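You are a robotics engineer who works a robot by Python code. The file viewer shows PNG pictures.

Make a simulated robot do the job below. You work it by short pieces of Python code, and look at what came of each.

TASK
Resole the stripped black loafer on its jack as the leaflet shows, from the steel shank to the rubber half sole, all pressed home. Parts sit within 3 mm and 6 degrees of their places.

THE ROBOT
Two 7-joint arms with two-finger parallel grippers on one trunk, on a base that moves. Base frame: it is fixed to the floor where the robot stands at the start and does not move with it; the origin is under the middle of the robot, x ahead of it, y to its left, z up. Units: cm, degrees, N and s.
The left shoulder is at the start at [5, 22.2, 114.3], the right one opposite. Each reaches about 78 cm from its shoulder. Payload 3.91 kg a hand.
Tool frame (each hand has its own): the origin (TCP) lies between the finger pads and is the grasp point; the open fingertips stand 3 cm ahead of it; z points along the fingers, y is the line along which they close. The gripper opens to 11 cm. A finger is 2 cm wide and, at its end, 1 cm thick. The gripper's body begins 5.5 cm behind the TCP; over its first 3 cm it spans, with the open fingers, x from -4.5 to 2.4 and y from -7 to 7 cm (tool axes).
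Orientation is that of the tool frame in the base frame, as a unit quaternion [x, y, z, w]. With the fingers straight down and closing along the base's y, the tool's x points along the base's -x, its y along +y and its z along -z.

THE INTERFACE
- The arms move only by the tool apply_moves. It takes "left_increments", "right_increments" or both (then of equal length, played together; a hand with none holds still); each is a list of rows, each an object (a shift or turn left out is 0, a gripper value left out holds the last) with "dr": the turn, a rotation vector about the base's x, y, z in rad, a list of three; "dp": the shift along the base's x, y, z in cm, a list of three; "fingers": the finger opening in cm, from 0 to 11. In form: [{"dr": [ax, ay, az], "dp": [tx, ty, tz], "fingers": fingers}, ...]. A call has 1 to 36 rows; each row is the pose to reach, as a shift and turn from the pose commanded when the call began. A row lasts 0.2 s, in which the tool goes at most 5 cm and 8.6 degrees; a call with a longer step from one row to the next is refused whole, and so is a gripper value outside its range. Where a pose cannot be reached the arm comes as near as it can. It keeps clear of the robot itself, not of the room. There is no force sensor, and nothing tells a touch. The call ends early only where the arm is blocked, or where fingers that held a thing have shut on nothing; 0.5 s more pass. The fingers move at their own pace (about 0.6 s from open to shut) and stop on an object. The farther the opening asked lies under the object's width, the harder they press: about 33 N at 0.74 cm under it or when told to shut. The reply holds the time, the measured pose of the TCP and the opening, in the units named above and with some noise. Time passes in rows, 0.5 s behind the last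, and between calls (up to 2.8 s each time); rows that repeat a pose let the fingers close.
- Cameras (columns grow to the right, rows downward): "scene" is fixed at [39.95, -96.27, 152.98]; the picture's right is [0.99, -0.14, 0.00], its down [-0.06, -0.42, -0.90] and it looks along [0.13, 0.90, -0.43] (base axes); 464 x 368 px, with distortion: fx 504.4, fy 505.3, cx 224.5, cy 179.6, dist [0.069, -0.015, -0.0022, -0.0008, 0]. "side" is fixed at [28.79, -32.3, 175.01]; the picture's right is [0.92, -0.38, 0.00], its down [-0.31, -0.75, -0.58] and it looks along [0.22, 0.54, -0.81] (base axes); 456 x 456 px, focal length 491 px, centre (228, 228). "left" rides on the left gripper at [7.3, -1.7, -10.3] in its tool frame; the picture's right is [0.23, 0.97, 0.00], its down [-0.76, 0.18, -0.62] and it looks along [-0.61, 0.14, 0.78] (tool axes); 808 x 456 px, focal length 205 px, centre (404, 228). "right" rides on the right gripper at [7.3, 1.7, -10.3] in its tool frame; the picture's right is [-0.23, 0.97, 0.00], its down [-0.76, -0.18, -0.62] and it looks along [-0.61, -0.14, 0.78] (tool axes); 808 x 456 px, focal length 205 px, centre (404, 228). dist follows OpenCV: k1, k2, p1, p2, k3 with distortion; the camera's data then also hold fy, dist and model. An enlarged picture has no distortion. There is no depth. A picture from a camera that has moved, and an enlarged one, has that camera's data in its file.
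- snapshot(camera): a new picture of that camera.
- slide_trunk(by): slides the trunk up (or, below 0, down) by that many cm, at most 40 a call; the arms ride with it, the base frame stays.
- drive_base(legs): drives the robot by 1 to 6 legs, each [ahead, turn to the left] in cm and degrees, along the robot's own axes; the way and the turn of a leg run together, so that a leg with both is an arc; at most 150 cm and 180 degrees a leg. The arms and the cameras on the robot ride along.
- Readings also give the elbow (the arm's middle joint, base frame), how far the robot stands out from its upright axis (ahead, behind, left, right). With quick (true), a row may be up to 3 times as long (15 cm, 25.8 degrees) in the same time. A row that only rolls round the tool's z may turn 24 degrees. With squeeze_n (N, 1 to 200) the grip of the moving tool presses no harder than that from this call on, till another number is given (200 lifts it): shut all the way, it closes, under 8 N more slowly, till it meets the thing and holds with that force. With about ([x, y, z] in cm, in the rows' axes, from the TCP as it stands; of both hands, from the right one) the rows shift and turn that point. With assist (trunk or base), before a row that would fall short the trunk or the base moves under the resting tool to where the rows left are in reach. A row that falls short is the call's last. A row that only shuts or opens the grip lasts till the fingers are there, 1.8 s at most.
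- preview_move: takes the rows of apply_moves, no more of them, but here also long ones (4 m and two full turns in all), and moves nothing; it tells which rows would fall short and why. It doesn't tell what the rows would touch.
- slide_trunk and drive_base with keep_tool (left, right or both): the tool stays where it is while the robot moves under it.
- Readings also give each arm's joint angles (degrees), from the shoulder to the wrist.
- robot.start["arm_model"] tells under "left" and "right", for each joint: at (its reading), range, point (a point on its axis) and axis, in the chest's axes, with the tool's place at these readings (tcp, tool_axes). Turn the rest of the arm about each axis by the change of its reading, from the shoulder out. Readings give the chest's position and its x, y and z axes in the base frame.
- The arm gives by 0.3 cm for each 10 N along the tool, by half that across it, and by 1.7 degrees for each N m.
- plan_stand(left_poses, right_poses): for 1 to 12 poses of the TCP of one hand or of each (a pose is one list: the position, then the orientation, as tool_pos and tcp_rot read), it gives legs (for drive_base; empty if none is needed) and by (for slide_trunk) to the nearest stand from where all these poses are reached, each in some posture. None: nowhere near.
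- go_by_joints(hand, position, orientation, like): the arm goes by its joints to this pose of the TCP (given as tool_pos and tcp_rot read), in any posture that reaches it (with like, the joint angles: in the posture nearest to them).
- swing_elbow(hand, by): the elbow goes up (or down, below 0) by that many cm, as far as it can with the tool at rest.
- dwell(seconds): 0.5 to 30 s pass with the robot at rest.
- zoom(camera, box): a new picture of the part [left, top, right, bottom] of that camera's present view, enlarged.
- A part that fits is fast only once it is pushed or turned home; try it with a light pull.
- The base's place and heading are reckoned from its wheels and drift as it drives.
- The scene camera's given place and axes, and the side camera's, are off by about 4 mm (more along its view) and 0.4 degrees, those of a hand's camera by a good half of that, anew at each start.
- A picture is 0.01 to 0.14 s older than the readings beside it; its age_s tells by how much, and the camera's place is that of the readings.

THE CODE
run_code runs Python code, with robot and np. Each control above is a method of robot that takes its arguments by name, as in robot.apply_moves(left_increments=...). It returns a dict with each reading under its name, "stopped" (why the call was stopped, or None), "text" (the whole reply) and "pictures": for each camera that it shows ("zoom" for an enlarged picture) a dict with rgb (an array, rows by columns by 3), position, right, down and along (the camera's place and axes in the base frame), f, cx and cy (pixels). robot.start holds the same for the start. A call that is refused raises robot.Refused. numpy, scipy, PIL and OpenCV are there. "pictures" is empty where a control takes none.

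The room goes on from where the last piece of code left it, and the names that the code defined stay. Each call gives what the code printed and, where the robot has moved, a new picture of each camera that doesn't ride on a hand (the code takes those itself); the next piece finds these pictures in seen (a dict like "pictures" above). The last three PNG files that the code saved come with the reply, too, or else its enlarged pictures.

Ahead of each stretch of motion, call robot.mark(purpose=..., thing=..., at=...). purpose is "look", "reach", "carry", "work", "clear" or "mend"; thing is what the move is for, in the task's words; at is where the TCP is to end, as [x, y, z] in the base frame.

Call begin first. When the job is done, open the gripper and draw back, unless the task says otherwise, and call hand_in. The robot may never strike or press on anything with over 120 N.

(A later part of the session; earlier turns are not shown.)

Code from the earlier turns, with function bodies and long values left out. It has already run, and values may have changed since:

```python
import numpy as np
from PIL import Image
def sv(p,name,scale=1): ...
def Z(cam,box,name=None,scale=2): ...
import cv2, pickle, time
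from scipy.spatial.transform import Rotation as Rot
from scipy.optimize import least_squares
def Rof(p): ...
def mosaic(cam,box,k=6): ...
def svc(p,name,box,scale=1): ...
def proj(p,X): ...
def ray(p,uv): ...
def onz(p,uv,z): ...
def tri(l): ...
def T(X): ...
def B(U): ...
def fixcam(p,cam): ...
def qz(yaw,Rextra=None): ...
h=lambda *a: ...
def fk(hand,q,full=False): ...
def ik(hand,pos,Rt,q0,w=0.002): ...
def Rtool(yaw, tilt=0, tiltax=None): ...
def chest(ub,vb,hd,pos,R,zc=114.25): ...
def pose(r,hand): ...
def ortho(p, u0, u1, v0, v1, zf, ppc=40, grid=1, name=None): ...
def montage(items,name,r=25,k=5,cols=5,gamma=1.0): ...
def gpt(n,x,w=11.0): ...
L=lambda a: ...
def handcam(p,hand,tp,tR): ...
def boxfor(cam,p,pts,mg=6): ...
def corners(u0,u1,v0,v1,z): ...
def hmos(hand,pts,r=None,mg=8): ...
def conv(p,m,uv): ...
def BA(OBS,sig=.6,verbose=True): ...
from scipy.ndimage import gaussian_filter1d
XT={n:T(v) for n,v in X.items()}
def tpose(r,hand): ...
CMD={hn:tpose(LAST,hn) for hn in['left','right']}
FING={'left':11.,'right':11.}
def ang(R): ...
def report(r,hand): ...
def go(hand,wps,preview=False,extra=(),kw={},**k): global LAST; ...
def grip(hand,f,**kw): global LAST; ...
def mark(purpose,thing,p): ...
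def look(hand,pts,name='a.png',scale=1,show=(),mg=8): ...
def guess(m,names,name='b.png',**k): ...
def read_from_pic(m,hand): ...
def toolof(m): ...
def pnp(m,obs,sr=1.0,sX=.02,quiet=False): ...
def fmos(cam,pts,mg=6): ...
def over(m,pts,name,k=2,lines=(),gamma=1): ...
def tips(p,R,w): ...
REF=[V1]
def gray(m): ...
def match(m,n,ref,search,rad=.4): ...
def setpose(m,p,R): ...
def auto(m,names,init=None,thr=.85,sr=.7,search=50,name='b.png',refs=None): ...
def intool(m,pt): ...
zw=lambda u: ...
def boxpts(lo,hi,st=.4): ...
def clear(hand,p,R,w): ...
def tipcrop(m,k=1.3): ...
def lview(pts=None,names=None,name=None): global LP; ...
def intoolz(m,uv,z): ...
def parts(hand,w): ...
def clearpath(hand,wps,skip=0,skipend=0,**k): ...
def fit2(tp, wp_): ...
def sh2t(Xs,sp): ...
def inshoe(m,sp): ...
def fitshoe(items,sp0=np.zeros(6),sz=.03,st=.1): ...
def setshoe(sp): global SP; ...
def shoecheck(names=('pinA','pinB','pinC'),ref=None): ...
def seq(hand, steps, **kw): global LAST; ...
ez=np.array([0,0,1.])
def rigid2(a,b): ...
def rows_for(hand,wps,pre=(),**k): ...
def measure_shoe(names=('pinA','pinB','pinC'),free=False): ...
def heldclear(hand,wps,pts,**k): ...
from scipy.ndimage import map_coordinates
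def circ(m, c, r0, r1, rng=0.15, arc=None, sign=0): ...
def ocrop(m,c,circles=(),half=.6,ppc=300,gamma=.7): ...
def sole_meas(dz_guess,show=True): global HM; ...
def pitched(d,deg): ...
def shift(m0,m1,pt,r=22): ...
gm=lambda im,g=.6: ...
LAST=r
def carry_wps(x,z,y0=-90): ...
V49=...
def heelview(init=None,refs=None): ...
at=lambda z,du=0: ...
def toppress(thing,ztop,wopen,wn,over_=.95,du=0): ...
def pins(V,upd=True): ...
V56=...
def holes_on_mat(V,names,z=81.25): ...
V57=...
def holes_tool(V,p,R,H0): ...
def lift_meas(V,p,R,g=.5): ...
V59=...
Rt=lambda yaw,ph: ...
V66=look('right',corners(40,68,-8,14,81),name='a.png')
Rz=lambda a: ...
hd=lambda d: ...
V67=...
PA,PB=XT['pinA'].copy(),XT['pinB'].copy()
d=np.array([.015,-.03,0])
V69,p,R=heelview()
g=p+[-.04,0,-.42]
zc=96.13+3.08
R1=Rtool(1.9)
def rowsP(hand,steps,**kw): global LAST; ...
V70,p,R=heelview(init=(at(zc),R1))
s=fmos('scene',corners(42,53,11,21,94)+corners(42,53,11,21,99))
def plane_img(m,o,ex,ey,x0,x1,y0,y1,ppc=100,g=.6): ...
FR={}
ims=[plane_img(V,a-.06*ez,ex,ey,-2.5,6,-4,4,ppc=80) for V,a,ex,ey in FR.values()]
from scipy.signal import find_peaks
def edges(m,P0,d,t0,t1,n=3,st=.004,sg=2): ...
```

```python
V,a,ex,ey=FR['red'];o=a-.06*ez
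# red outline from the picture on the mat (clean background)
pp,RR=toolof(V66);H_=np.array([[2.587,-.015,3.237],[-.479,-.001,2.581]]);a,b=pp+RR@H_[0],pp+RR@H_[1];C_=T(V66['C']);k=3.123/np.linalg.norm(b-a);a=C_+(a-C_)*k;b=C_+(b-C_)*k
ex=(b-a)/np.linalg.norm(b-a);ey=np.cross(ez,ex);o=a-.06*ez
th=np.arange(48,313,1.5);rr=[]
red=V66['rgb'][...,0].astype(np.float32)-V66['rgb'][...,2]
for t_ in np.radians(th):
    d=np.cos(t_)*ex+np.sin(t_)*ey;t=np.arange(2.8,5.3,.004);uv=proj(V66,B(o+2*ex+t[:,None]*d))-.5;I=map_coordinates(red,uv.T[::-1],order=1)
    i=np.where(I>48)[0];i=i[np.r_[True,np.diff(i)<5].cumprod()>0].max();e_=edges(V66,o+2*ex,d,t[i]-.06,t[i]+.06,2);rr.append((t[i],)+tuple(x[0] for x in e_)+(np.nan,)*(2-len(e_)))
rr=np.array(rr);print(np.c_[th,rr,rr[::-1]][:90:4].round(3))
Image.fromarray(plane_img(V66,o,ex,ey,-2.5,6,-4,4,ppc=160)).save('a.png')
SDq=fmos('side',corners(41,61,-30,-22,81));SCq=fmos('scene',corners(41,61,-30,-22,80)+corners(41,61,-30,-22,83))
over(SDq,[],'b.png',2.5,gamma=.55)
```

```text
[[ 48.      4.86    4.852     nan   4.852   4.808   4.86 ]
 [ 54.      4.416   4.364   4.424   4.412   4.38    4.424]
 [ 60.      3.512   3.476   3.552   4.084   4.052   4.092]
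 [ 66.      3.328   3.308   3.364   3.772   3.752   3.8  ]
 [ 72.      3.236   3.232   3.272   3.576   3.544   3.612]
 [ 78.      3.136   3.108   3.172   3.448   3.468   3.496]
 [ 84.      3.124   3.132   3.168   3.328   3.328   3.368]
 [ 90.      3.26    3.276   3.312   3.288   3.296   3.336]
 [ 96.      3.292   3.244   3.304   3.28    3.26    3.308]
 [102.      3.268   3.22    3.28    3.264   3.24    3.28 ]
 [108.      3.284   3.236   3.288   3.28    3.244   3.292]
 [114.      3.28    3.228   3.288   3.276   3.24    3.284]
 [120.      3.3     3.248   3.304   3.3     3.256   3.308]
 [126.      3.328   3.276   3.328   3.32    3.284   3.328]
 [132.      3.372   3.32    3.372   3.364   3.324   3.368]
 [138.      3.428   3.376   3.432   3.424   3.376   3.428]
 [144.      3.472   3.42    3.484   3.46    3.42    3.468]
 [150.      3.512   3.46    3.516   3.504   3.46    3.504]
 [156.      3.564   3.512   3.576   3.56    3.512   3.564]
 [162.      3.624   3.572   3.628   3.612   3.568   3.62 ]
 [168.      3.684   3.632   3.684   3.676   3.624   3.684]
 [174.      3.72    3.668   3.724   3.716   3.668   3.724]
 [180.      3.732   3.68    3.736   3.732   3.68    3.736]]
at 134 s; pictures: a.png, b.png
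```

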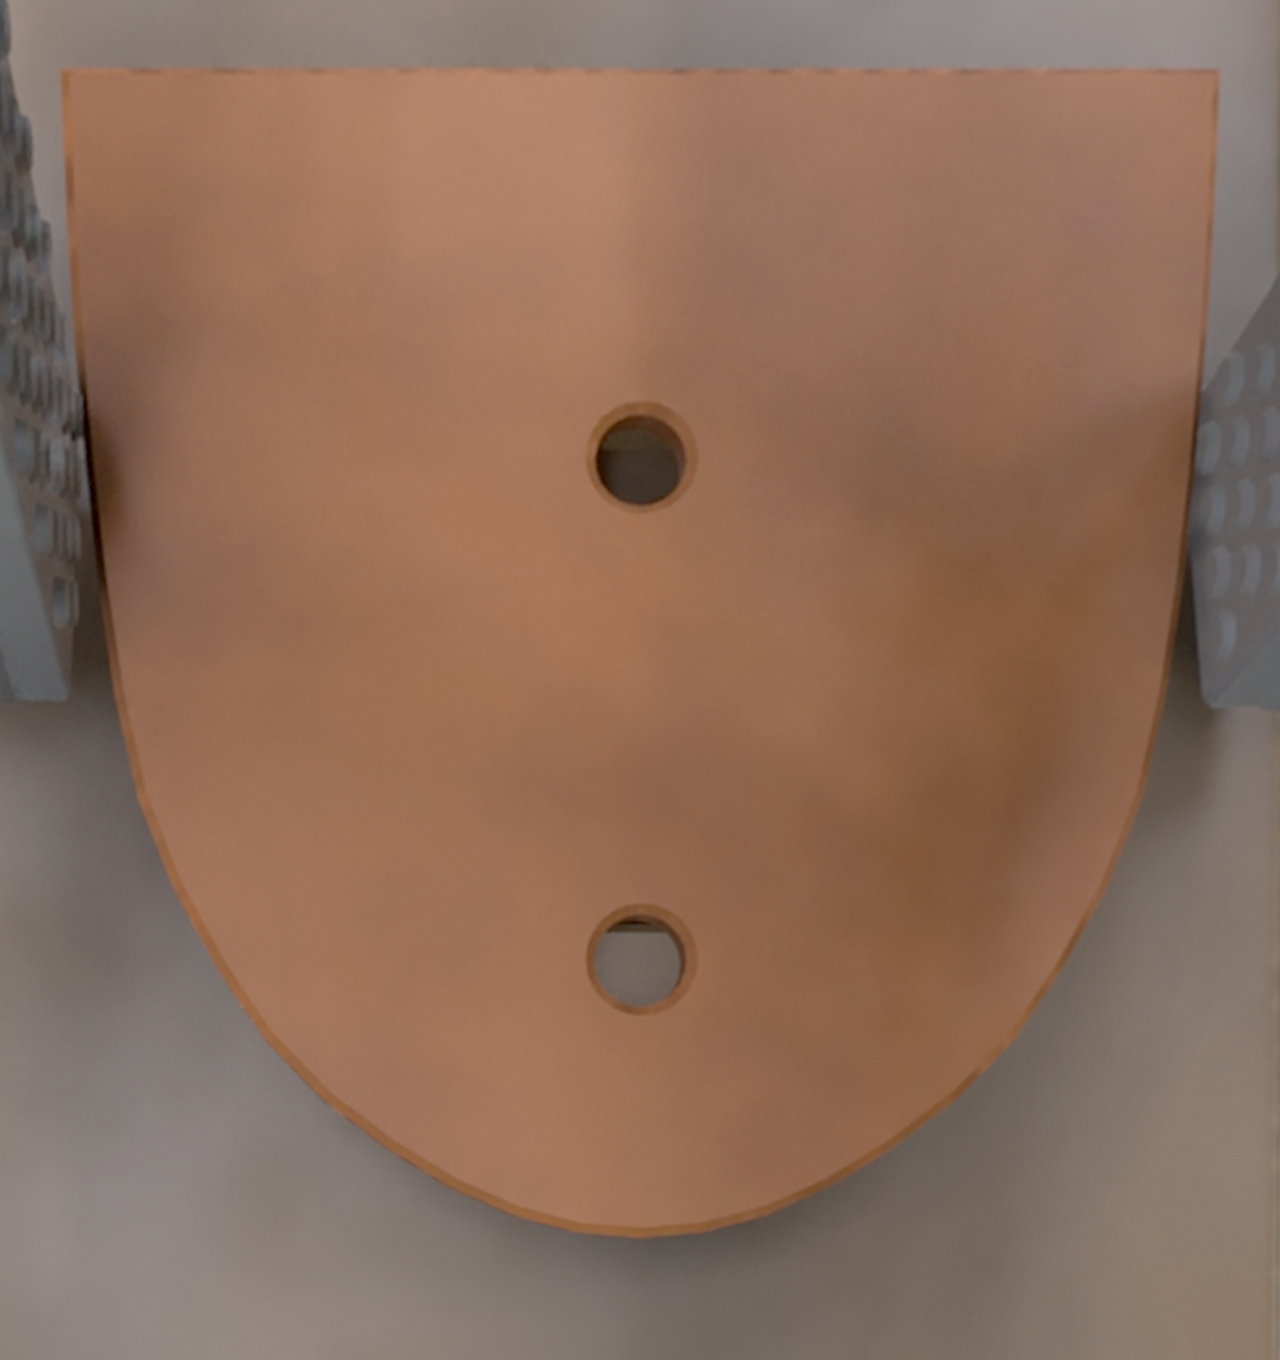

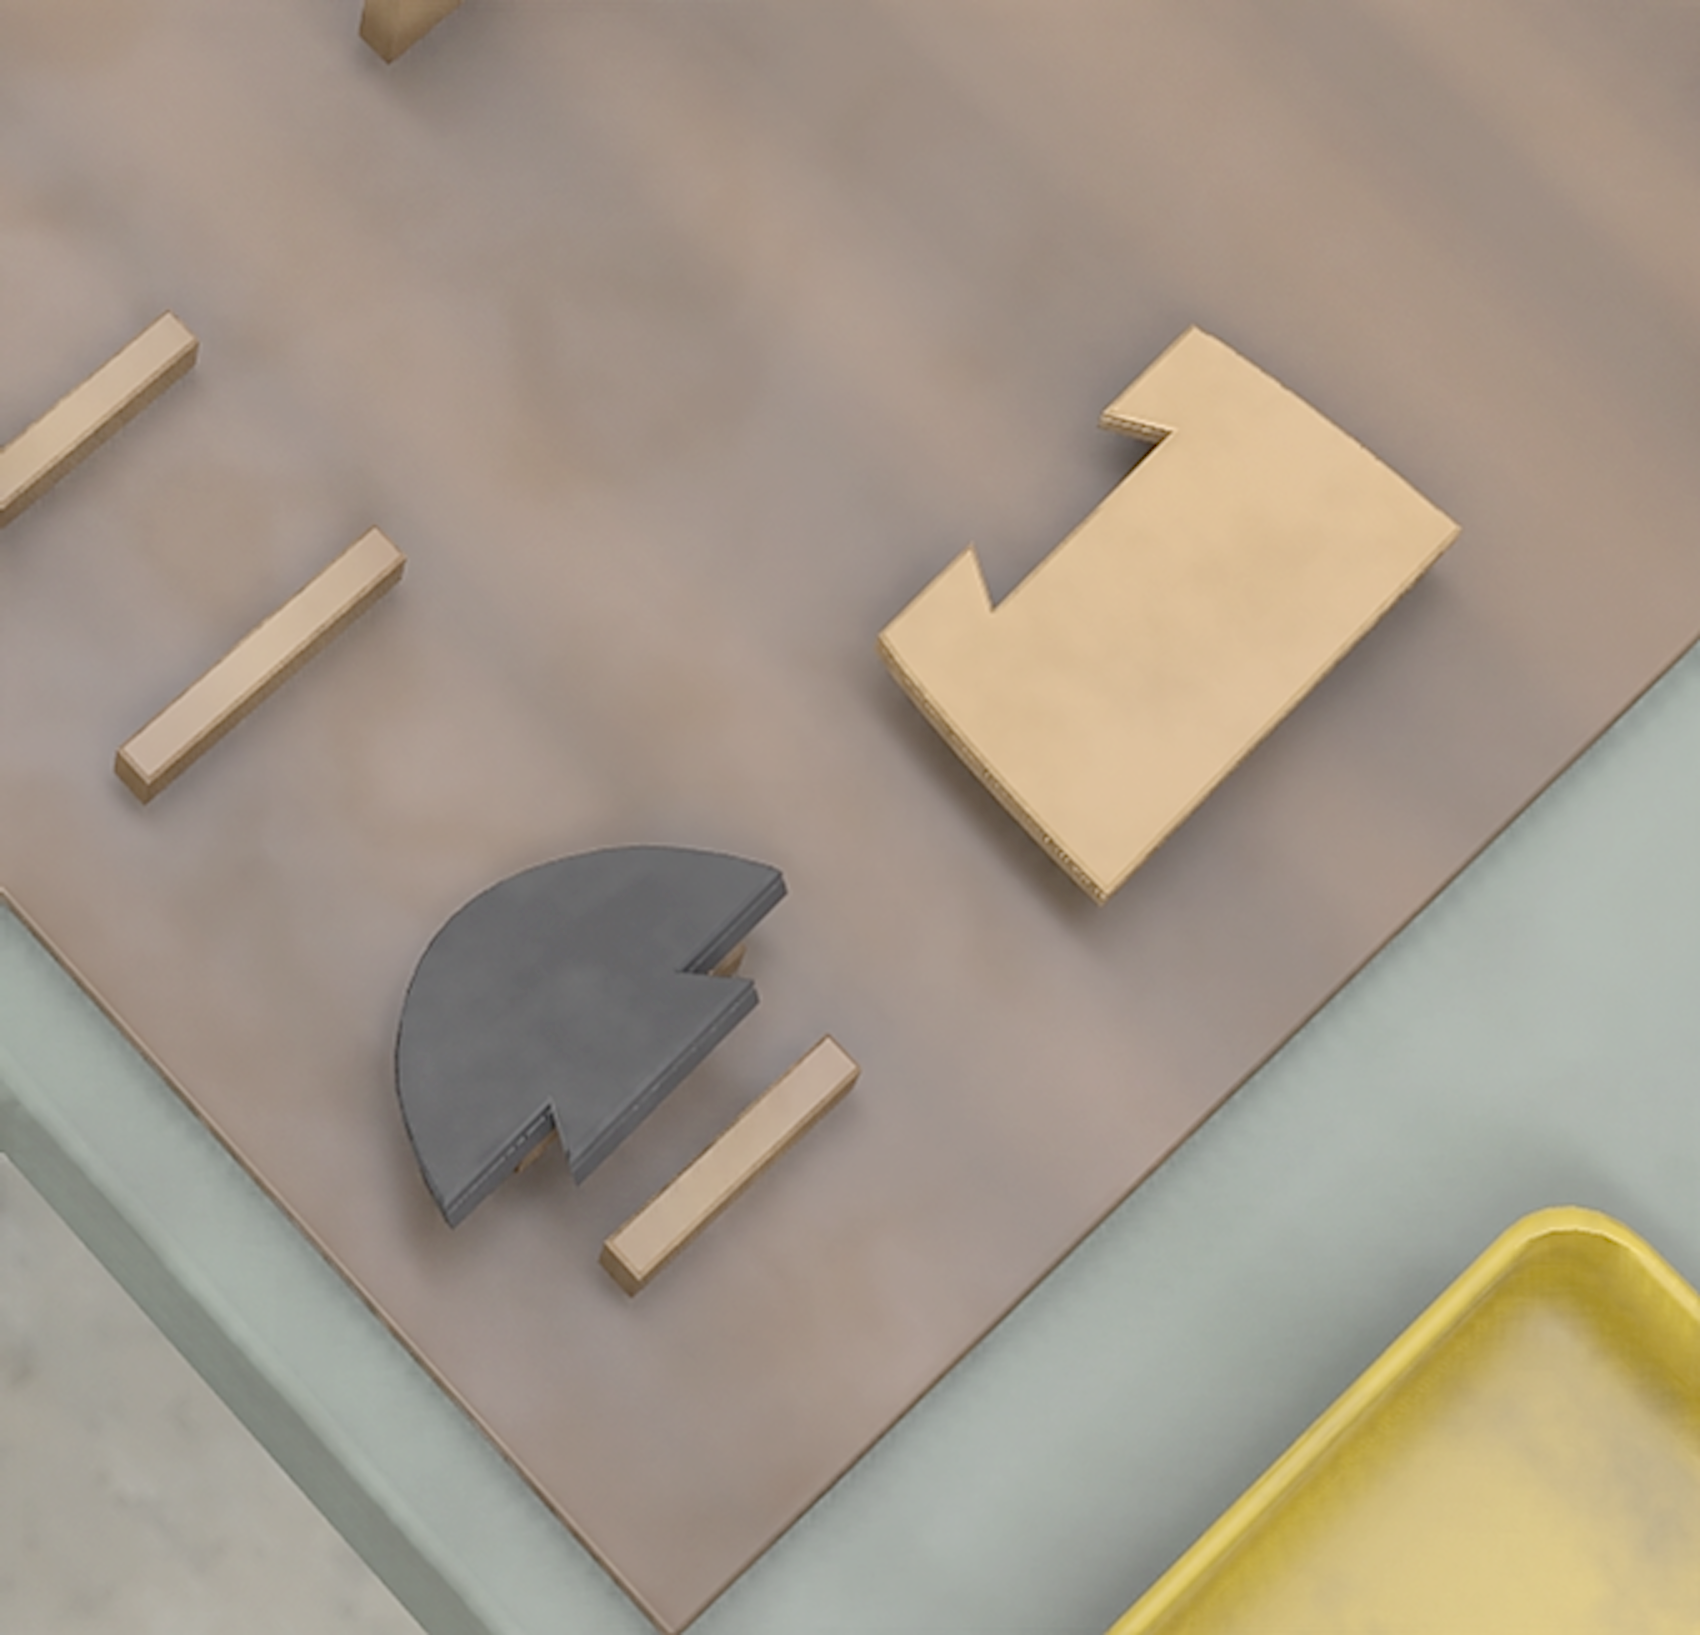

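```python
ro=np.nanmax(rr[:,1:],1);ro=(ro+ro[::-1])/2;sel=(th>=96)&(th<=180)
half=np.c_[2+ro[sel]*np.cos(np.radians(th[sel])),ro[sel]*np.sin(np.radians(th[sel]))][::-1]
half=np.vstack([half,[[2,3.324],[2.55,3.40],[3.1,3.458],[4.2,3.548],[5.3,3.606],[5.9,3.625]]])
full=np.vstack([half[:0:-1]*[1,-1],half]);sl=np.r_[0,np.cumsum(np.linalg.norm(np.diff(full,axis=0),axis=1))];ss=np.linspace(0,sl[-1],1001)
RO=gaussian_filter1d(np.c_[np.interp(ss,sl,full[:,0]),np.interp(ss,sl,full[:,1])],3,axis=0,mode='nearest');tg=np.gradient(gaussian_filter1d(RO,6,axis=0,mode='nearest'),axis=0);tg/=np.linalg.norm(tg,axis=1)[:,None];RN=np.c_[-tg[:,1],tg[:,0]]
print(RO[500],RN[500])
def segp(a,b,n,m=.12):
    a,b=np.array(a,float),np.array(b,float);Ln=np.linalg.norm(b-a);d=(b-a)/Ln;t=np.linspace(m,Ln-m,n);return a+t[:,None]*d,np.tile([-d[1],d[0]],(n,1))
def arcp(dl,x0,x1,n):
    Q=(RO-dl*RN)[500:];N=RN[500:];i0=np.interp(x0,Q[:,0],np.arange(501));i1=np.interp(x1,Q[:,0],np.arange(501));ii=np.linspace(i0+3,i1-6,n)
    f=lambda A:np.c_[np.interp(ii,np.arange(501),A[:,0]),np.interp(ii,np.arange(501),A[:,1])];return f(Q),f(N)
def hw(dl,x): Q=(RO-dl*RN)[500:];return np.interp(x,Q[:,0],Q[:,1])
def sym(lst):
    P=np.vstack([a for a,b in lst]);N=np.vstack([b for a,b in lst]);return np.vstack([P,P*[1,-1]]),np.vstack([N,N*[1,-1]])
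def tipshape(s):
    dl,xs,wn,wd,xd=s[:5]
    return sym([arcp(dl,-3,xs,30),segp([xs,hw(dl,xs)],[xs,wn],10,.25),segp([xs,wn],[xd,wd],5,.22),segp([xd,wd],[xd,-.08],12)])
def topshape(s):
    dl,xs,wn,wd,xd,xf=s[:6]
    return sym([segp([xd,-.15],[xd,wd],10,.25),segp([xd,wd],[xs,wn],5,.22),segp([xs,wn],[xs,hw(dl,xs)],10),arcp(dl,xs,xf,24),segp([xf,hw(dl,xf)],[xf,-.08],20)])
def silh(m,o,Rp,P,N,t,ch=.06):
    C=Rp.T@(T(m['C'])-o);P3=np.c_[P,0*P[:,0]];N3=np.c_[N,0*N[:,0]];d=C-P3;k=(d*N3).sum(1)/d[:,2]
    Q=np.where((k<-1)[:,None],P3-ch*N3,np.where((k<0)[:,None],P3-ch*ez,np.where((k<1)[:,None],P3-(t-ch)*ez,P3-t*ez-ch*N3)))
    W=o+Q@Rp.T;uv=proj(m,B(W));tv=proj(m,B(W+.01*np.c_[N[:,1],-N[:,0],0*N[:,0]]@Rp.T))-uv;nv=np.c_[-tv[:,1],tv[:,0]];nv/=np.linalg.norm(nv,axis=1)[:,None]
    ov=proj(m,B(W+.01*N3@Rp.T))-uv;nv*=np.sign((nv*ov).sum(1))[:,None];return uv,nv,k
def fitpart(views,shape,s0,ss,o0,R0,so=(1,1,1),sr=(5,5,5),rngs=(.2,.1,.05,.04),keep=None,name='a.png',g=.55,ch=.06,zoom=None):
    s0=np.array(s0,float);x=np.zeros(6+len(s0));sig=np.r_[so,sr,ss]
    un=lambda x:(o0+R0@x[:3],R0@Rot.from_rotvec(np.radians(x[3:6])).as_matrix(),s0+x[6:])
    for rg in rngs:
        o,Rp,s=un(x);P,N=shape(s);ob=[]
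        for j,m in enumerate(views):
            uv,nv,k=silh(m,o,Rp,P,N,s[-1],ch);ppc=m['f']/((B(o)-m['C'])@m['R'][2]);r_=max(2.5,rg*ppc);t=np.arange(-r_-3,r_+3.01,.25);q=uv[:,None]+t[None,:,None]*nv[:,None]-.5
            if '_s' not in m: m['_s']=cv2.GaussianBlur(np.sqrt(m['rgb'].astype(np.float32)),(0,0),.8)
            I=np.stack([map_coordinates(m['_s'][...,c],[q[...,1],q[...,0]],order=1) for c in range(3)],-1);G=np.linalg.norm(gaussian_filter1d(I,2,axis=1,order=1),axis=-1);G[:,np.abs(t)>r_]=0
            i=G.argmax(1);gmx=G.max(1);ok=(np.abs(t[i])<r_-.3)&(gmx>.25*np.median(gmx))
            if keep: ok&=keep(j,P,N,k)
            ob.append((uv+t[i][:,None]*nv,nv,ok))
        def f(x):
            o,Rp,s=un(x);P,N=shape(s)
            return np.r_[np.concatenate([((silh(m,o,Rp,P,N,s[-1],ch)[0]-q)*nv).sum(1)[ok]/.6 for m,(q,nv,ok) in zip(views,ob)]),]
        def ff(x): r=f(x);return np.r_[np.sign(r)*np.sqrt(np.log1p(r*r)),3*x/sig]
        x=least_squares(ff,x,x_scale=np.r_[[.1]*3,[1]*3,[.1]*len(s0)]).x
    o,Rp,s=un(x);P,N=shape(s);ims=[]
    for m,(q,nv,ok) in zip(views,ob):
        uv=silh(m,o,Rp,P,N,s[-1],ch)[0];e=((uv-q)*nv).sum(1);a=np.maximum(0,uv.min(0)-15).astype(int);b=(uv.max(0)+15).astype(int);k=(zoom or 1900/max(2,min(3,len(views))))/max(b-a)
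        im=cv2.resize(gm(m['rgb'][a[1]:b[1],a[0]:b[0]],g),None,fx=k,fy=k,interpolation=cv2.INTER_CUBIC)
        for u_,k_,e_ in zip(uv,ok,e): cv2.circle(im,tuple(int(z) for z in((u_-a)*k-.5)*16),20,(0,255,255) if k_ and abs(e_)<1 else (255,0,0),-1,cv2.LINE_AA,4)
        ims.append(im);print('n',ok.sum(),'med',np.median(np.abs(e[ok])).round(2),end='; ')
    if name:
        h=max(i.shape[0] for i in ims);w=max(i.shape[1] for i in ims);ims=[np.pad(i,((0,h-i.shape[0]),(0,w-i.shape[1]),(0,0))) for i in ims];c=min(3,len(ims));ims+=[0*ims[0]]*(-len(ims)%c)
        Image.fromarray(np.vstack([np.hstack(ims[i:i+c]) for i in range(0,len(ims),c)])).save(name)
    print('\no',o.round(3),'ypr',Rot.from_matrix(Rp).as_euler('ZYX',degrees=True).round(2),'s',s.round(3));return o,Rp,s
Rq=Rot.from_euler('ZYX',[-87.7,-24,0],degrees=True).as_matrix();oq=(XT['qF']+XT['qN'])/2-Rq@[1.2,0,-.04]
oq,Rq,sq=fitpart([V56,SDq,SCq],tipshape,[.035,1.2,1.22,1.72,2.1,.6],[.005,.2,.2,.2,.2,.1],oq,Rq)
Rw=Rz(-88.2);ow=(XT['tFF']+XT['tNF'])/2-Rw@[5.53,0,0];ow[2]=81.42
ow,Rw,sw=fitpart([SDq,SCq],topshape,[.035,1.25,1.27,1.8,2.15,5.535,.6],[.005,.2,.2,.2,.2,.01,.1],ow,Rw,sr=(.2,.2,5),name='b.png')
```

```text
[-1.73272674 -0.        ] [-1.  0.]
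n 104 med 0.22; n 109 med 0.29; n 108 med 0.28; 
o [ 45.915 -25.214  81.153] ypr [-87.48 -24.17  -1.31] s [0.035 1.204 1.215 1.729 2.006 0.587]
n 131 med 0.24; n 128 med 0.21; 
o [ 55.439 -23.439  81.449] ypr [-87.88   0.05  -0.08] s [0.037 1.319 1.334 1.837 2.118 5.534 0.636]
at 134 s; pictures: a.png, b.png
```

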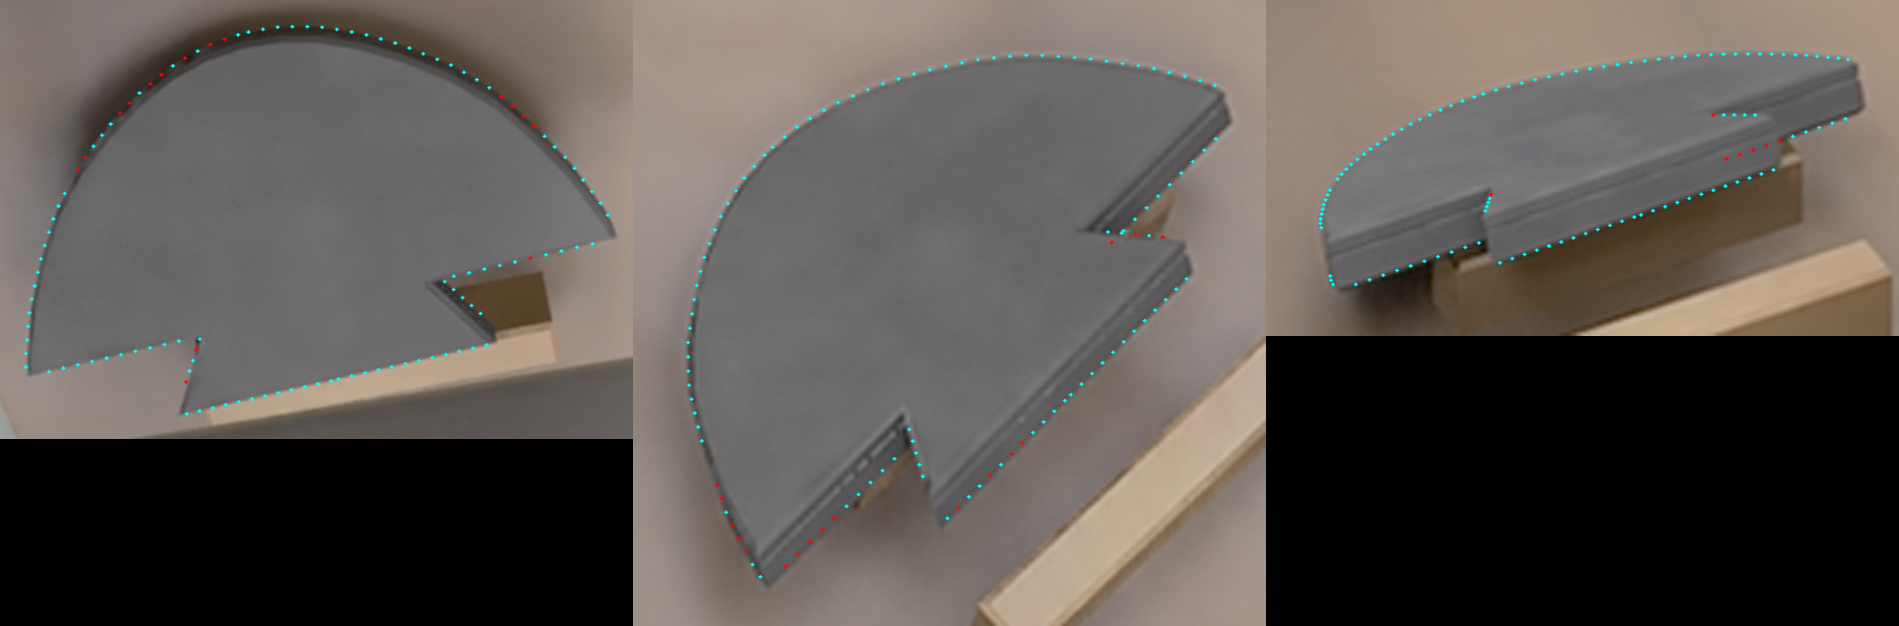

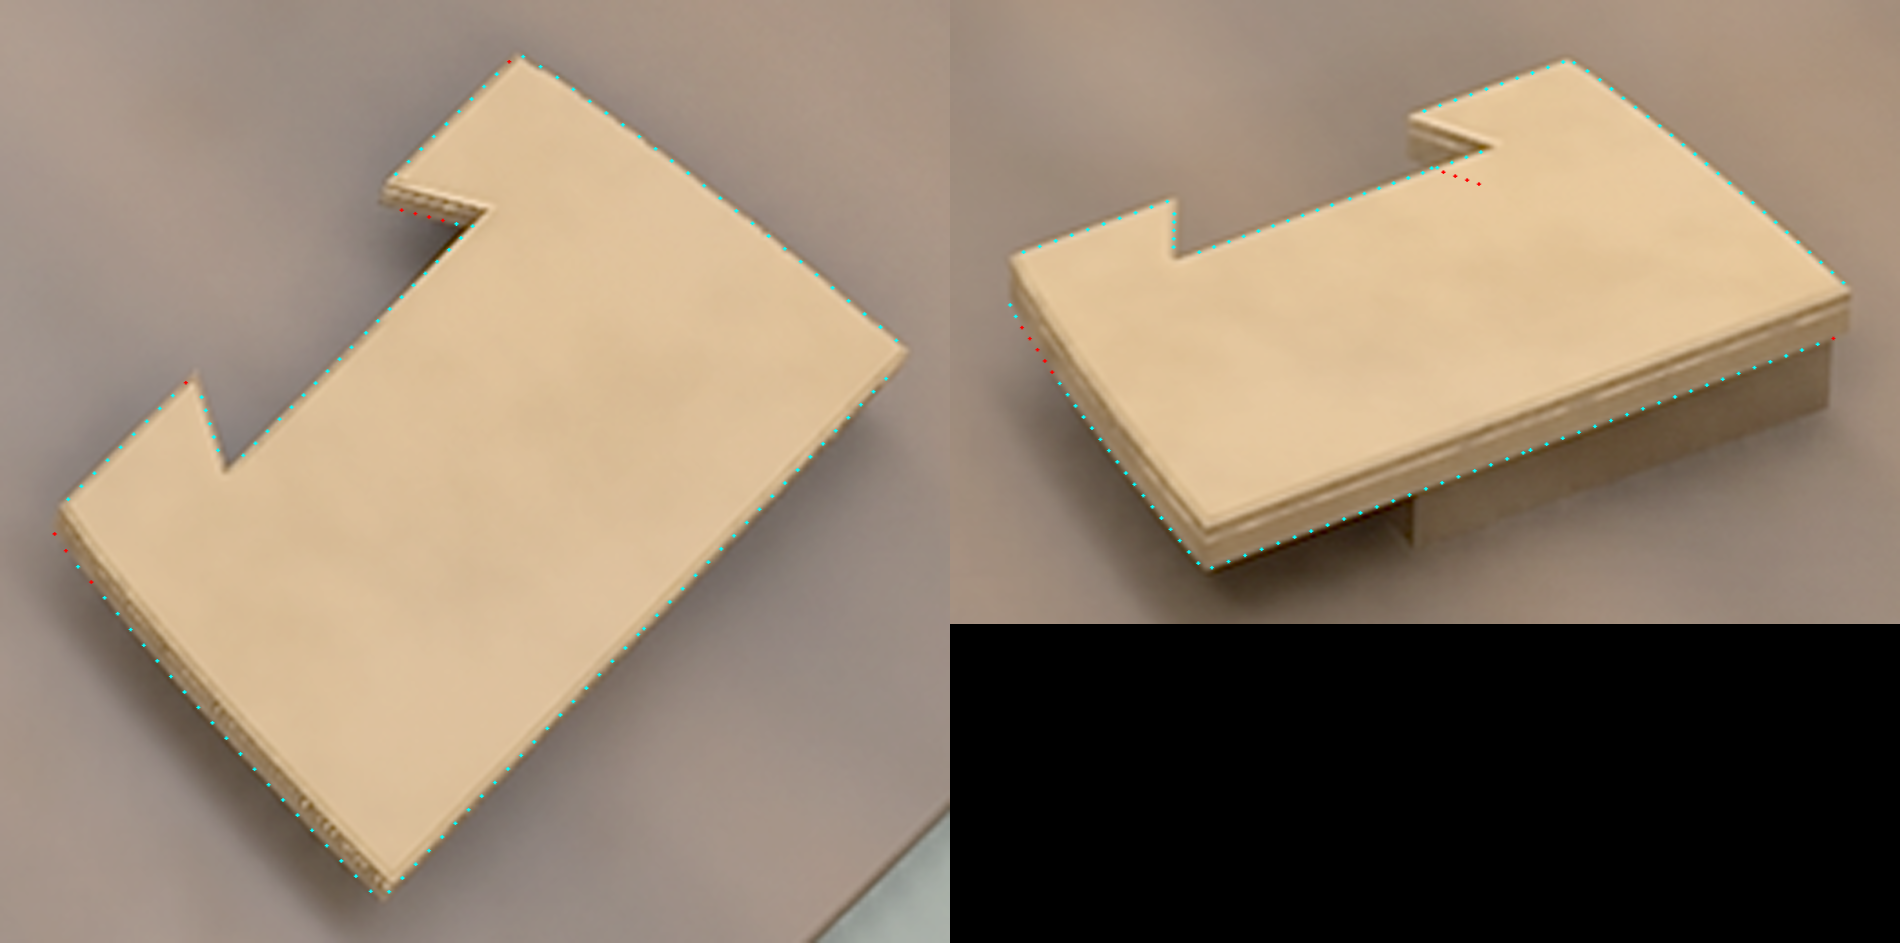

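```python
FL=np.diag([-1.,1,-1]);Rg=Rq@FL;gp=oq+Rq@[.98,0,2.44];hv=gp+Rq@[0,0,2.8]+[.15,.15,.2];print(gp,hv,ang(Rg))
wps=[(np.array([47.5,15.2,102.0]),Rt(0,-1),4.5),(np.array([47.0,2.0,101.3]),Rt(-28,-7),7.6),(np.array([46.2,-21.5,91.5]),Rt(-83,-22),7.6),(hv,Rg,7.6)]
pre=(.5,1.1,1.8)
c=clearpath('right',wps,pre=pre)
r=go('right',wps,preview=True,pre=pre)
if 'every row is in reach' in r['text'] and min(c.values())>3:
    mark('reach','black rubber heel tip',gp)
    go('right',wps,pre=pre,kw=dict(squeeze_n=200))
    V71=look('right',corners(40,66,-31,-9,81),name='a.png')
    p,R=auto(V71,['tFB','tNB','tFF','tNF','qF','qN','qnF','qnN','mFR','mNR','x3','rb1','rb2','rb3','rb4'],refs=REF+[V56,V57],search=50,sr=.05)
```

```text
[ 45.96661774 -25.10681725  83.77997794] [ 46.13018618 -23.80905368  86.53388762] [-87.7    0.28 -24.2 ]
{'body': 7.56, 'blk': 8.06, 'cam': 12.68, 'carr': 6.36, 'wrist': 17.06} fingers [ 0.2  0.   0.3  0.8  1.8  1.9  1.8  4.   7.1 10.4 13.5 16.5 19.5 22.8 26.2 29.5 31.9 33.1 33.5]
19 every row is in reach
t 138.0 read [ 45.76 -23.84  86.76] [-87.95   0.22 -24.55] cmd [ 46.13 -23.81  86.53] [-87.7    0.28 -24.2 ] w 7.61 q [ 100.   66. -124.  126. -114.   89.  -28.] elbow [ 32. -38. 116.] chest 114.47  
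(1325, 4849, 3)
{'tNB': [8.3, -3.1], 'qF': [1.1, 0.3], 'qN': [-2.6, 0.2], 'mNR': [-0.3, 1.9], 'x3': [-0.7, -0.2]}
PnP [ 45.934 -24.004  86.545] [-87.86  -0.16 -24.3 ] tip [ 45.943 -25.238  83.811] | read [ 45.68 -23.68  87.03] [-88.01   0.17 -24.64] | diff [ 0.25 -0.32 -0.49] | vs cmd [-0.2  -0.19  0.01]
at 138 s; pictures: scene, side, a.png, b.png
```

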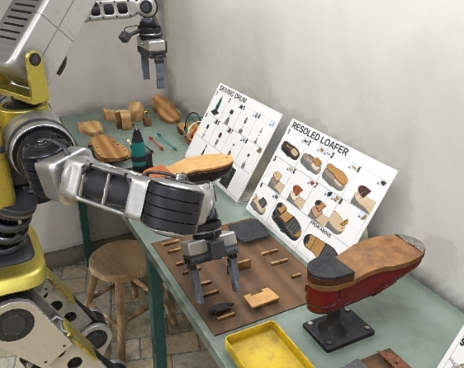

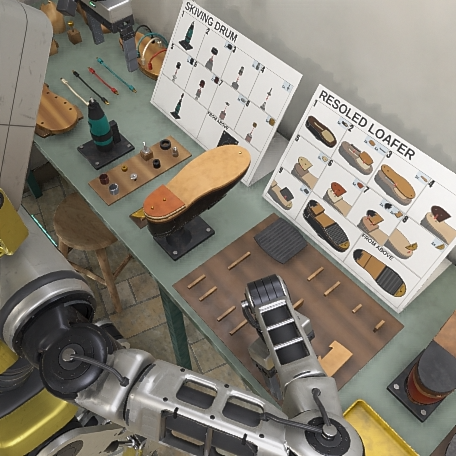

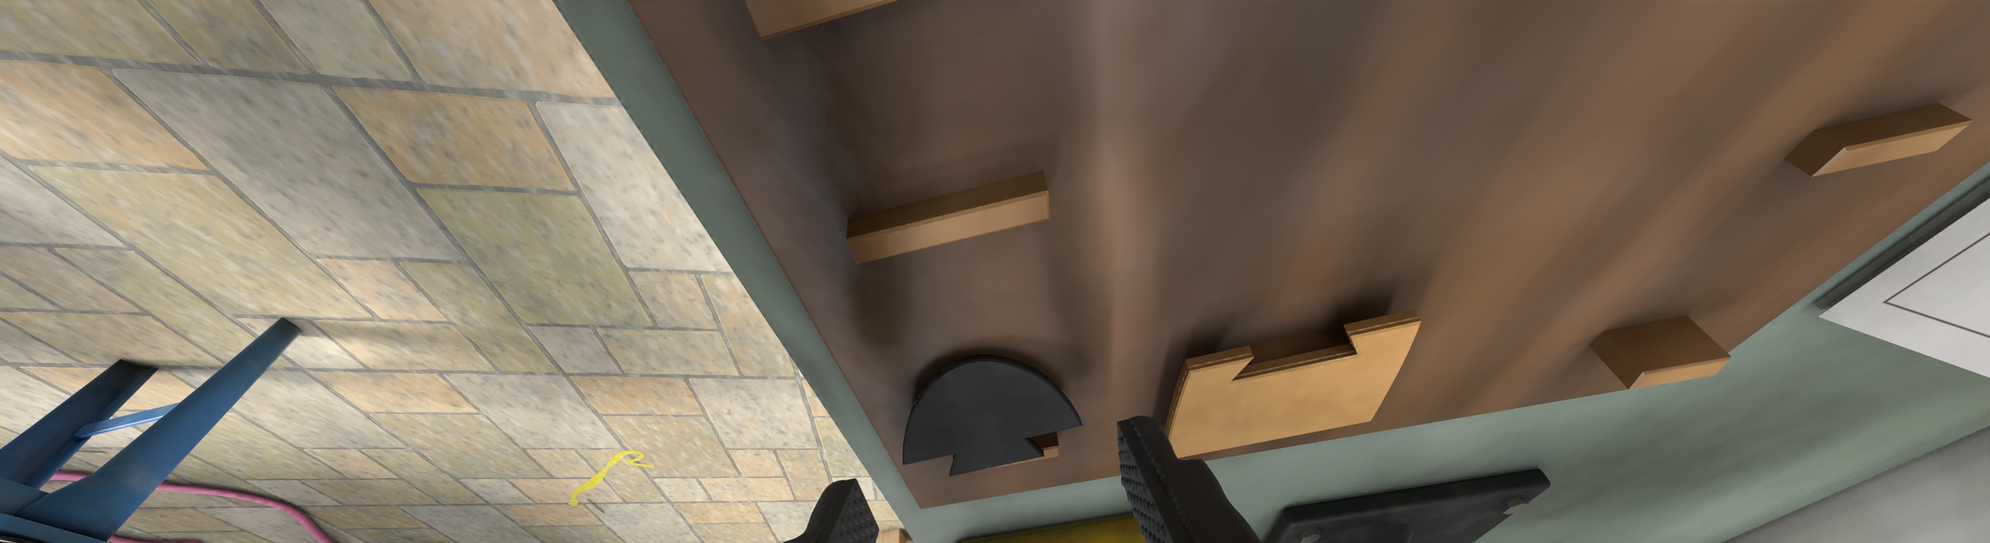

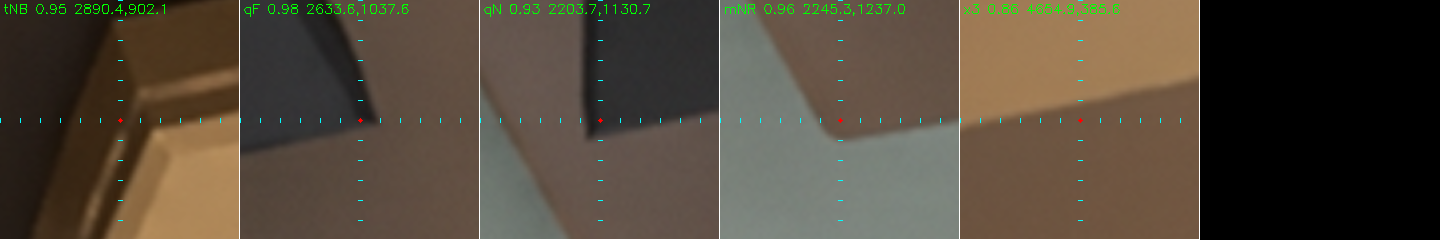

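```python
pr,Rr=read_from_pic(V71,'right');setpose(V71,pr+[.27,-.36,-.52],Rr)
o1,R1_,s1=fitpart([V71],tipshape,sq,[.003,.01,.01,.01,.01,.01],oq,Rq,sr=(.5,.5,2),rngs=(.3,.15,.08,.04),zoom=1000)
o2,R2_,s2=fitpart([V71],topshape,sw,[.003,.01,.01,.01,.01,.005,.02],ow+(o1-oq),Rw,sr=(.3,.3,2),rngs=(.3,.15,.08,.04),name='b.png',zoom=1000)
print(o1-oq,o2-ow)
```

```text
n 109 med 0.21; 
o [ 45.917 -25.148  81.239] ypr [-87.62 -24.28  -1.2 ] s [0.035 1.207 1.214 1.727 2.007 0.588]
n 123 med 0.16; 
o [ 55.484 -23.405  81.521] ypr [-88.07  -0.23  -0.06] s [0.037 1.313 1.332 1.835 2.121 5.535 0.652]
[0.00207055 0.06589637 0.08573878] [0.04555385 0.03380751 0.07226374]
at 138 s; pictures: a.png, b.png
```

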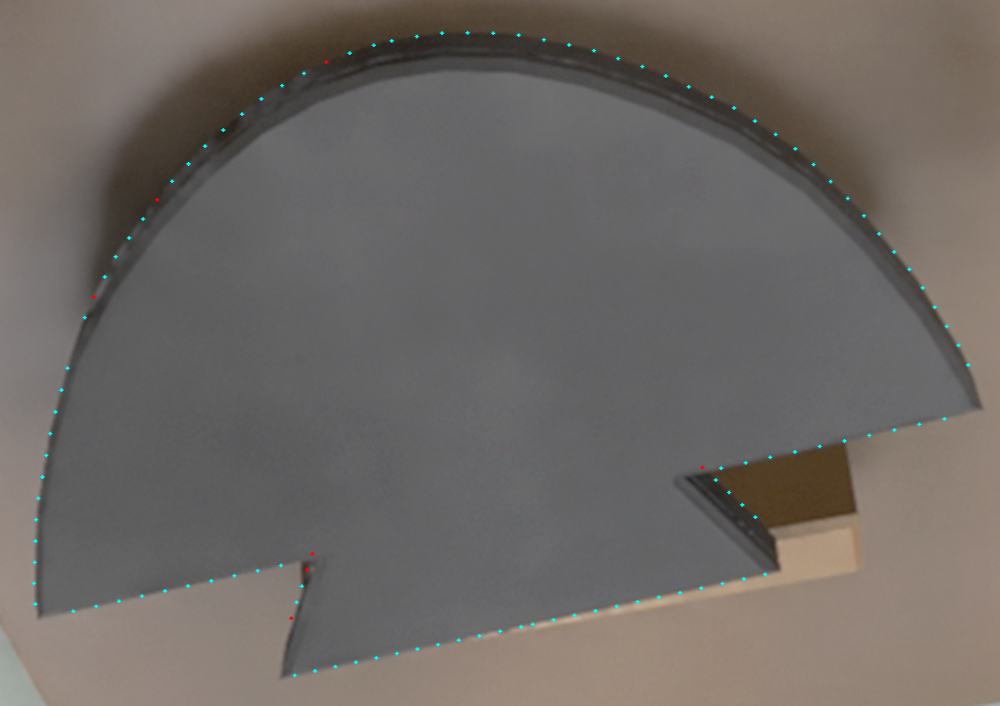

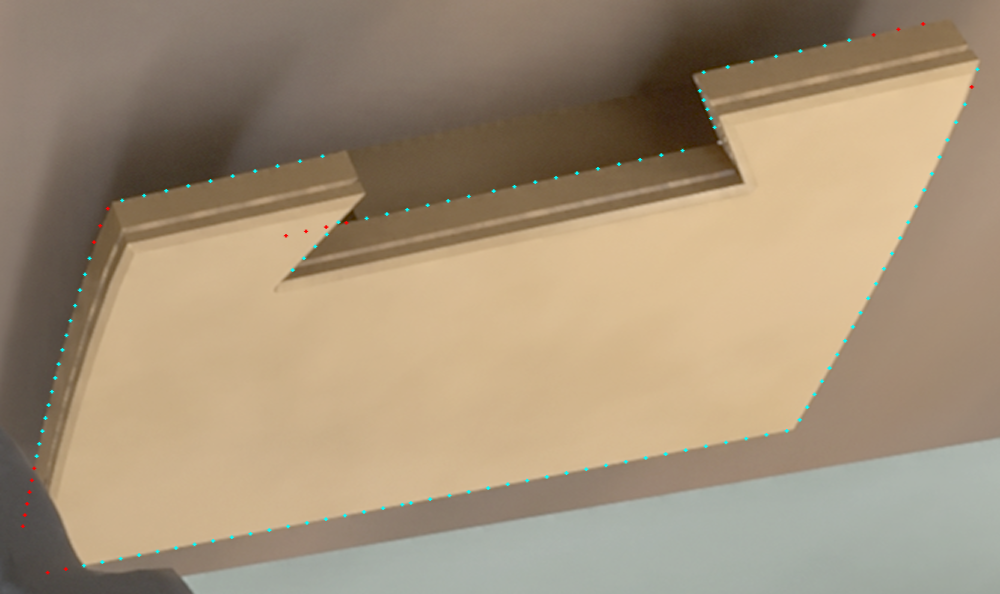

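```python
p,R=toolof(V71);p=p-(o1-oq);setpose(V71,p,R);CMD['right']=(p,R);Rq=R1_
Rg=Rq@FL;gp=oq+Rq@[.98,0,2.44]
go('right',[(gp,Rg,7.1)],v=3)
V72=look('right',corners(40,62,-31,-17,81),name=None)
setpose(V72,gp,read_from_pic(V72,'right')[1])
o1,R1_,s1=fitpart([V72],tipshape,sq,[.003,.01,.01,.01,.01,.01],oq,Rq,sr=(.5,.5,2),rngs=(.25,.12,.06,.04),zoom=1000)
p,R=toolof(V72);p=p-(o1-oq);setpose(V72,p,R);print('tcp in part',R1_.T@(p-oq),Rot.from_matrix(R1_.T@R@FL).as_rotvec(degrees=True))
s=fmos('scene',corners(41,51,-29,-22,80)+corners(41,51,-29,-22,84));over(s,[],'c.png',3,gamma=.7)
```

```text
t 138.9 read [ 45.77 -24.72  84.18] [-87.56   0.21 -23.87] cmd [ 45.96 -25.1   83.78] [-87.83   0.22 -24.31] w 7.09 q [  95.   67. -124.  124. -117.   86.  -29.] elbow [ 31. -38. 114.] chest 114.35  
(1432, 3556, 3)
n 107 med 0.18; 
o [ 45.965 -25.32   81.205] ypr [-87.44 -24.44  -1.13] s [0.035 1.208 1.214 1.727 2.007 0.588]
tcp in part [ 0.86713666 -0.04155746  2.43377819] [-0.08768146  0.43914591  0.26353196]
at 139 s; pictures: scene, side, a.png, c.png
```

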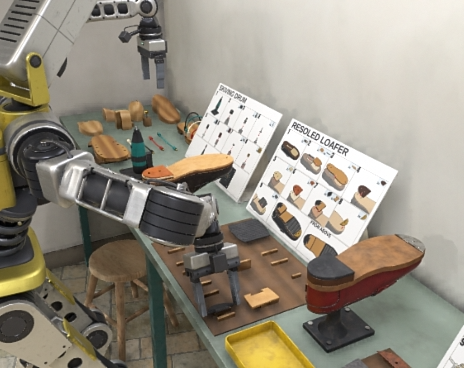

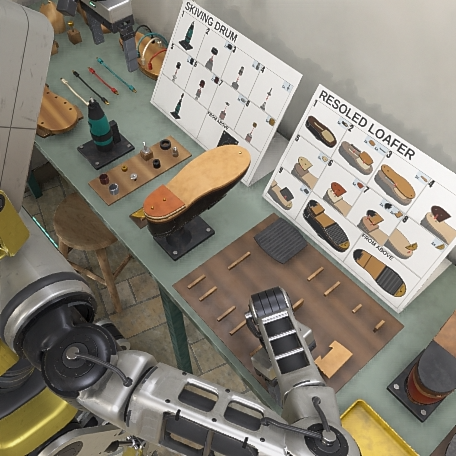

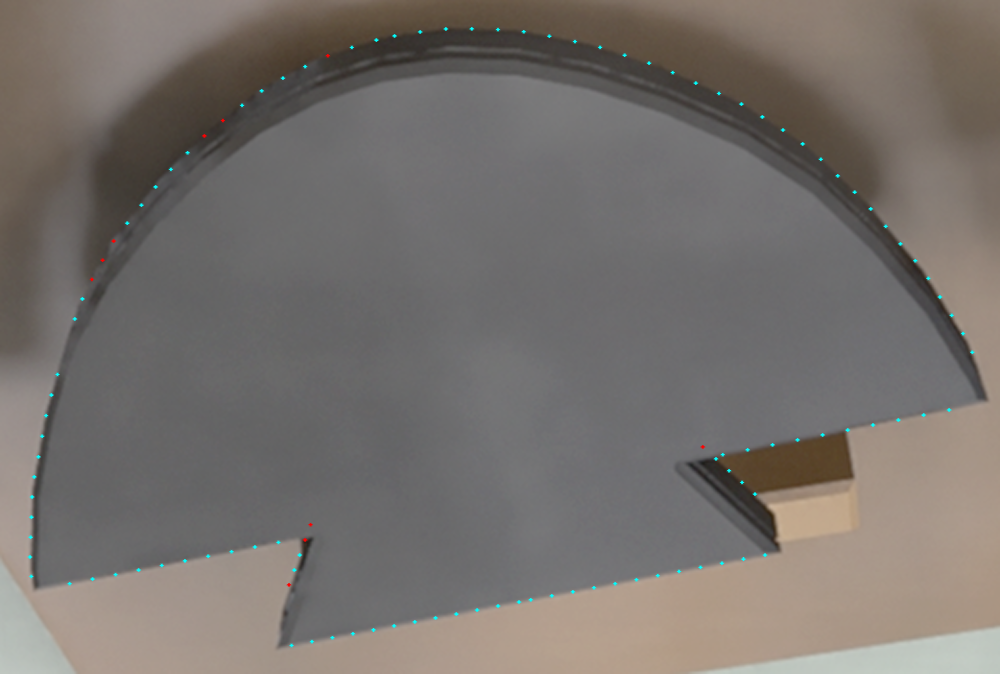

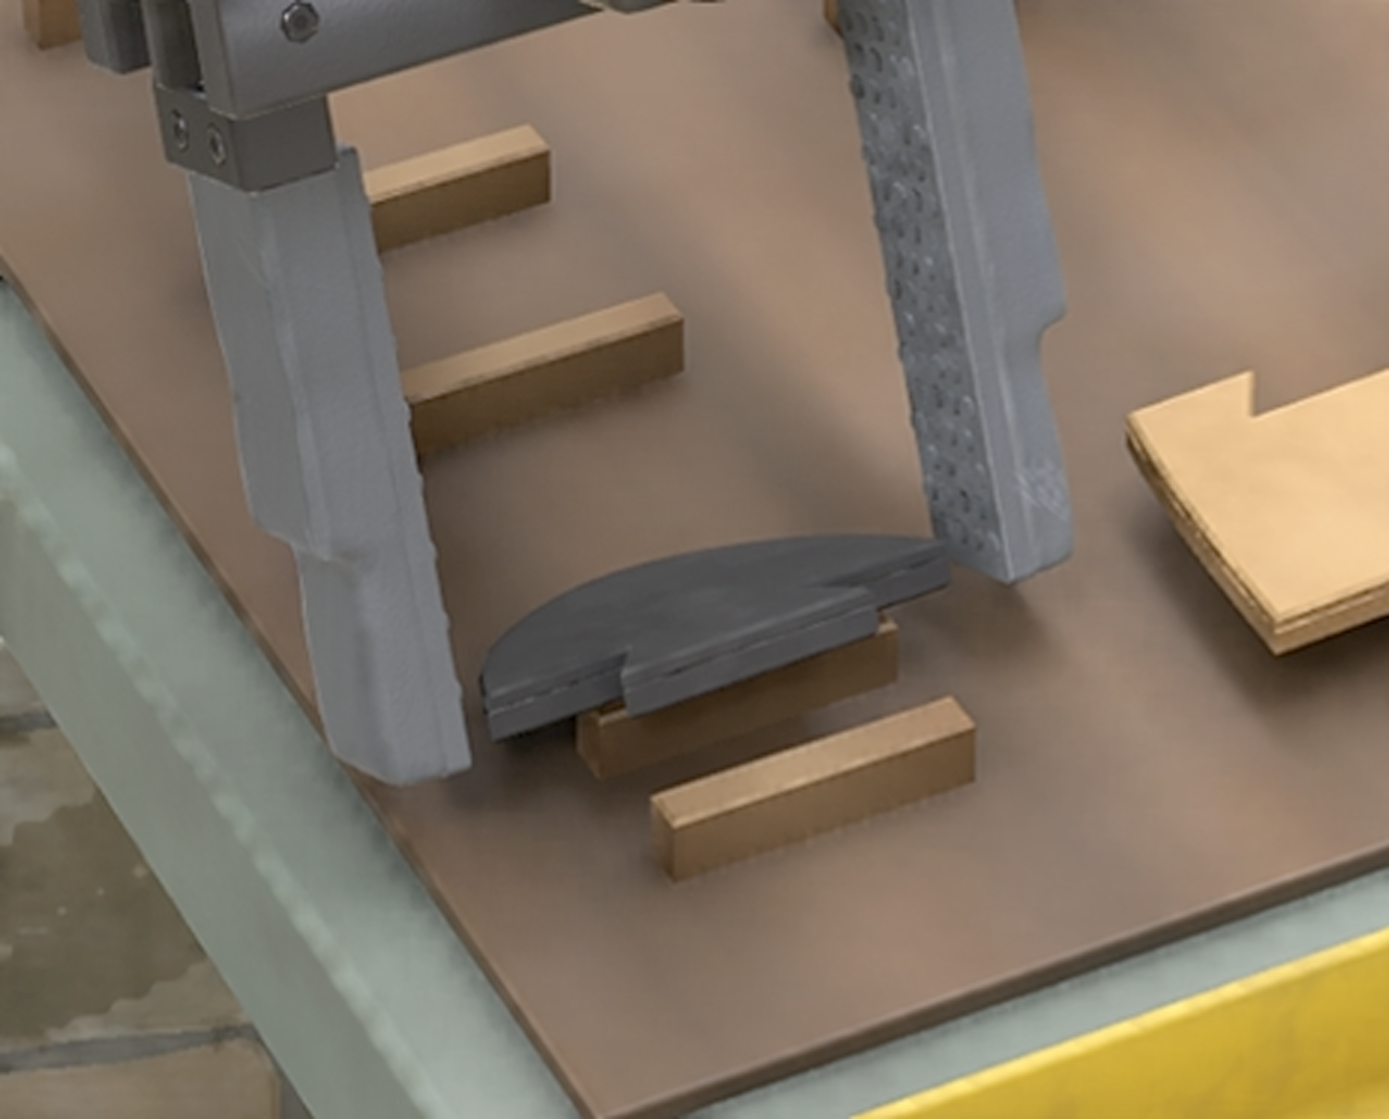

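```python
CMD['right']=(p,R);Rq=R1_
grip('right',0,squeeze_n=7)
V73=look('right',corners(40,62,-31,-17,81),name=None)
setpose(V73,p,R)
o1,R1_,s1=fitpart([V73],tipshape,sq,[.003,.01,.01,.01,.01,.01],oq,Rq,sr=(1,1,2),rngs=(.25,.12,.06,.04),zoom=1000)
print('tcp in part',R1_.T@(p-o1),Rot.from_matrix(R1_.T@R@FL).as_rotvec(degrees=True))
s=fmos('scene',corners(41,51,-29,-22,80)+corners(41,51,-29,-22,84));over(s,[],'c.png',3,gamma=.7)
```

```text
t 139.8 read [ 45.76 -24.73  84.16] [-87.42   0.1  -23.95] cmd [ 45.91 -25.    83.73] [-87.4    0.18 -24.03] w 6.21 q [  95.   67. -124.  124. -117.   86.  -29.] elbow [ 31. -38. 114.] chest 114.35  
(1432, 3559, 3)
n 106 med 0.18; 
o [ 45.878 -25.206  81.12 ] ypr [-87.41 -24.59  -1.12] s [0.035 1.208 1.214 1.727 2.005 0.587]
tcp in part [ 0.89617292 -0.00476783  2.458188  ] [-0.10925613  0.59494101  0.24566307]
at 140 s; pictures: scene, side, a.png, c.png
```

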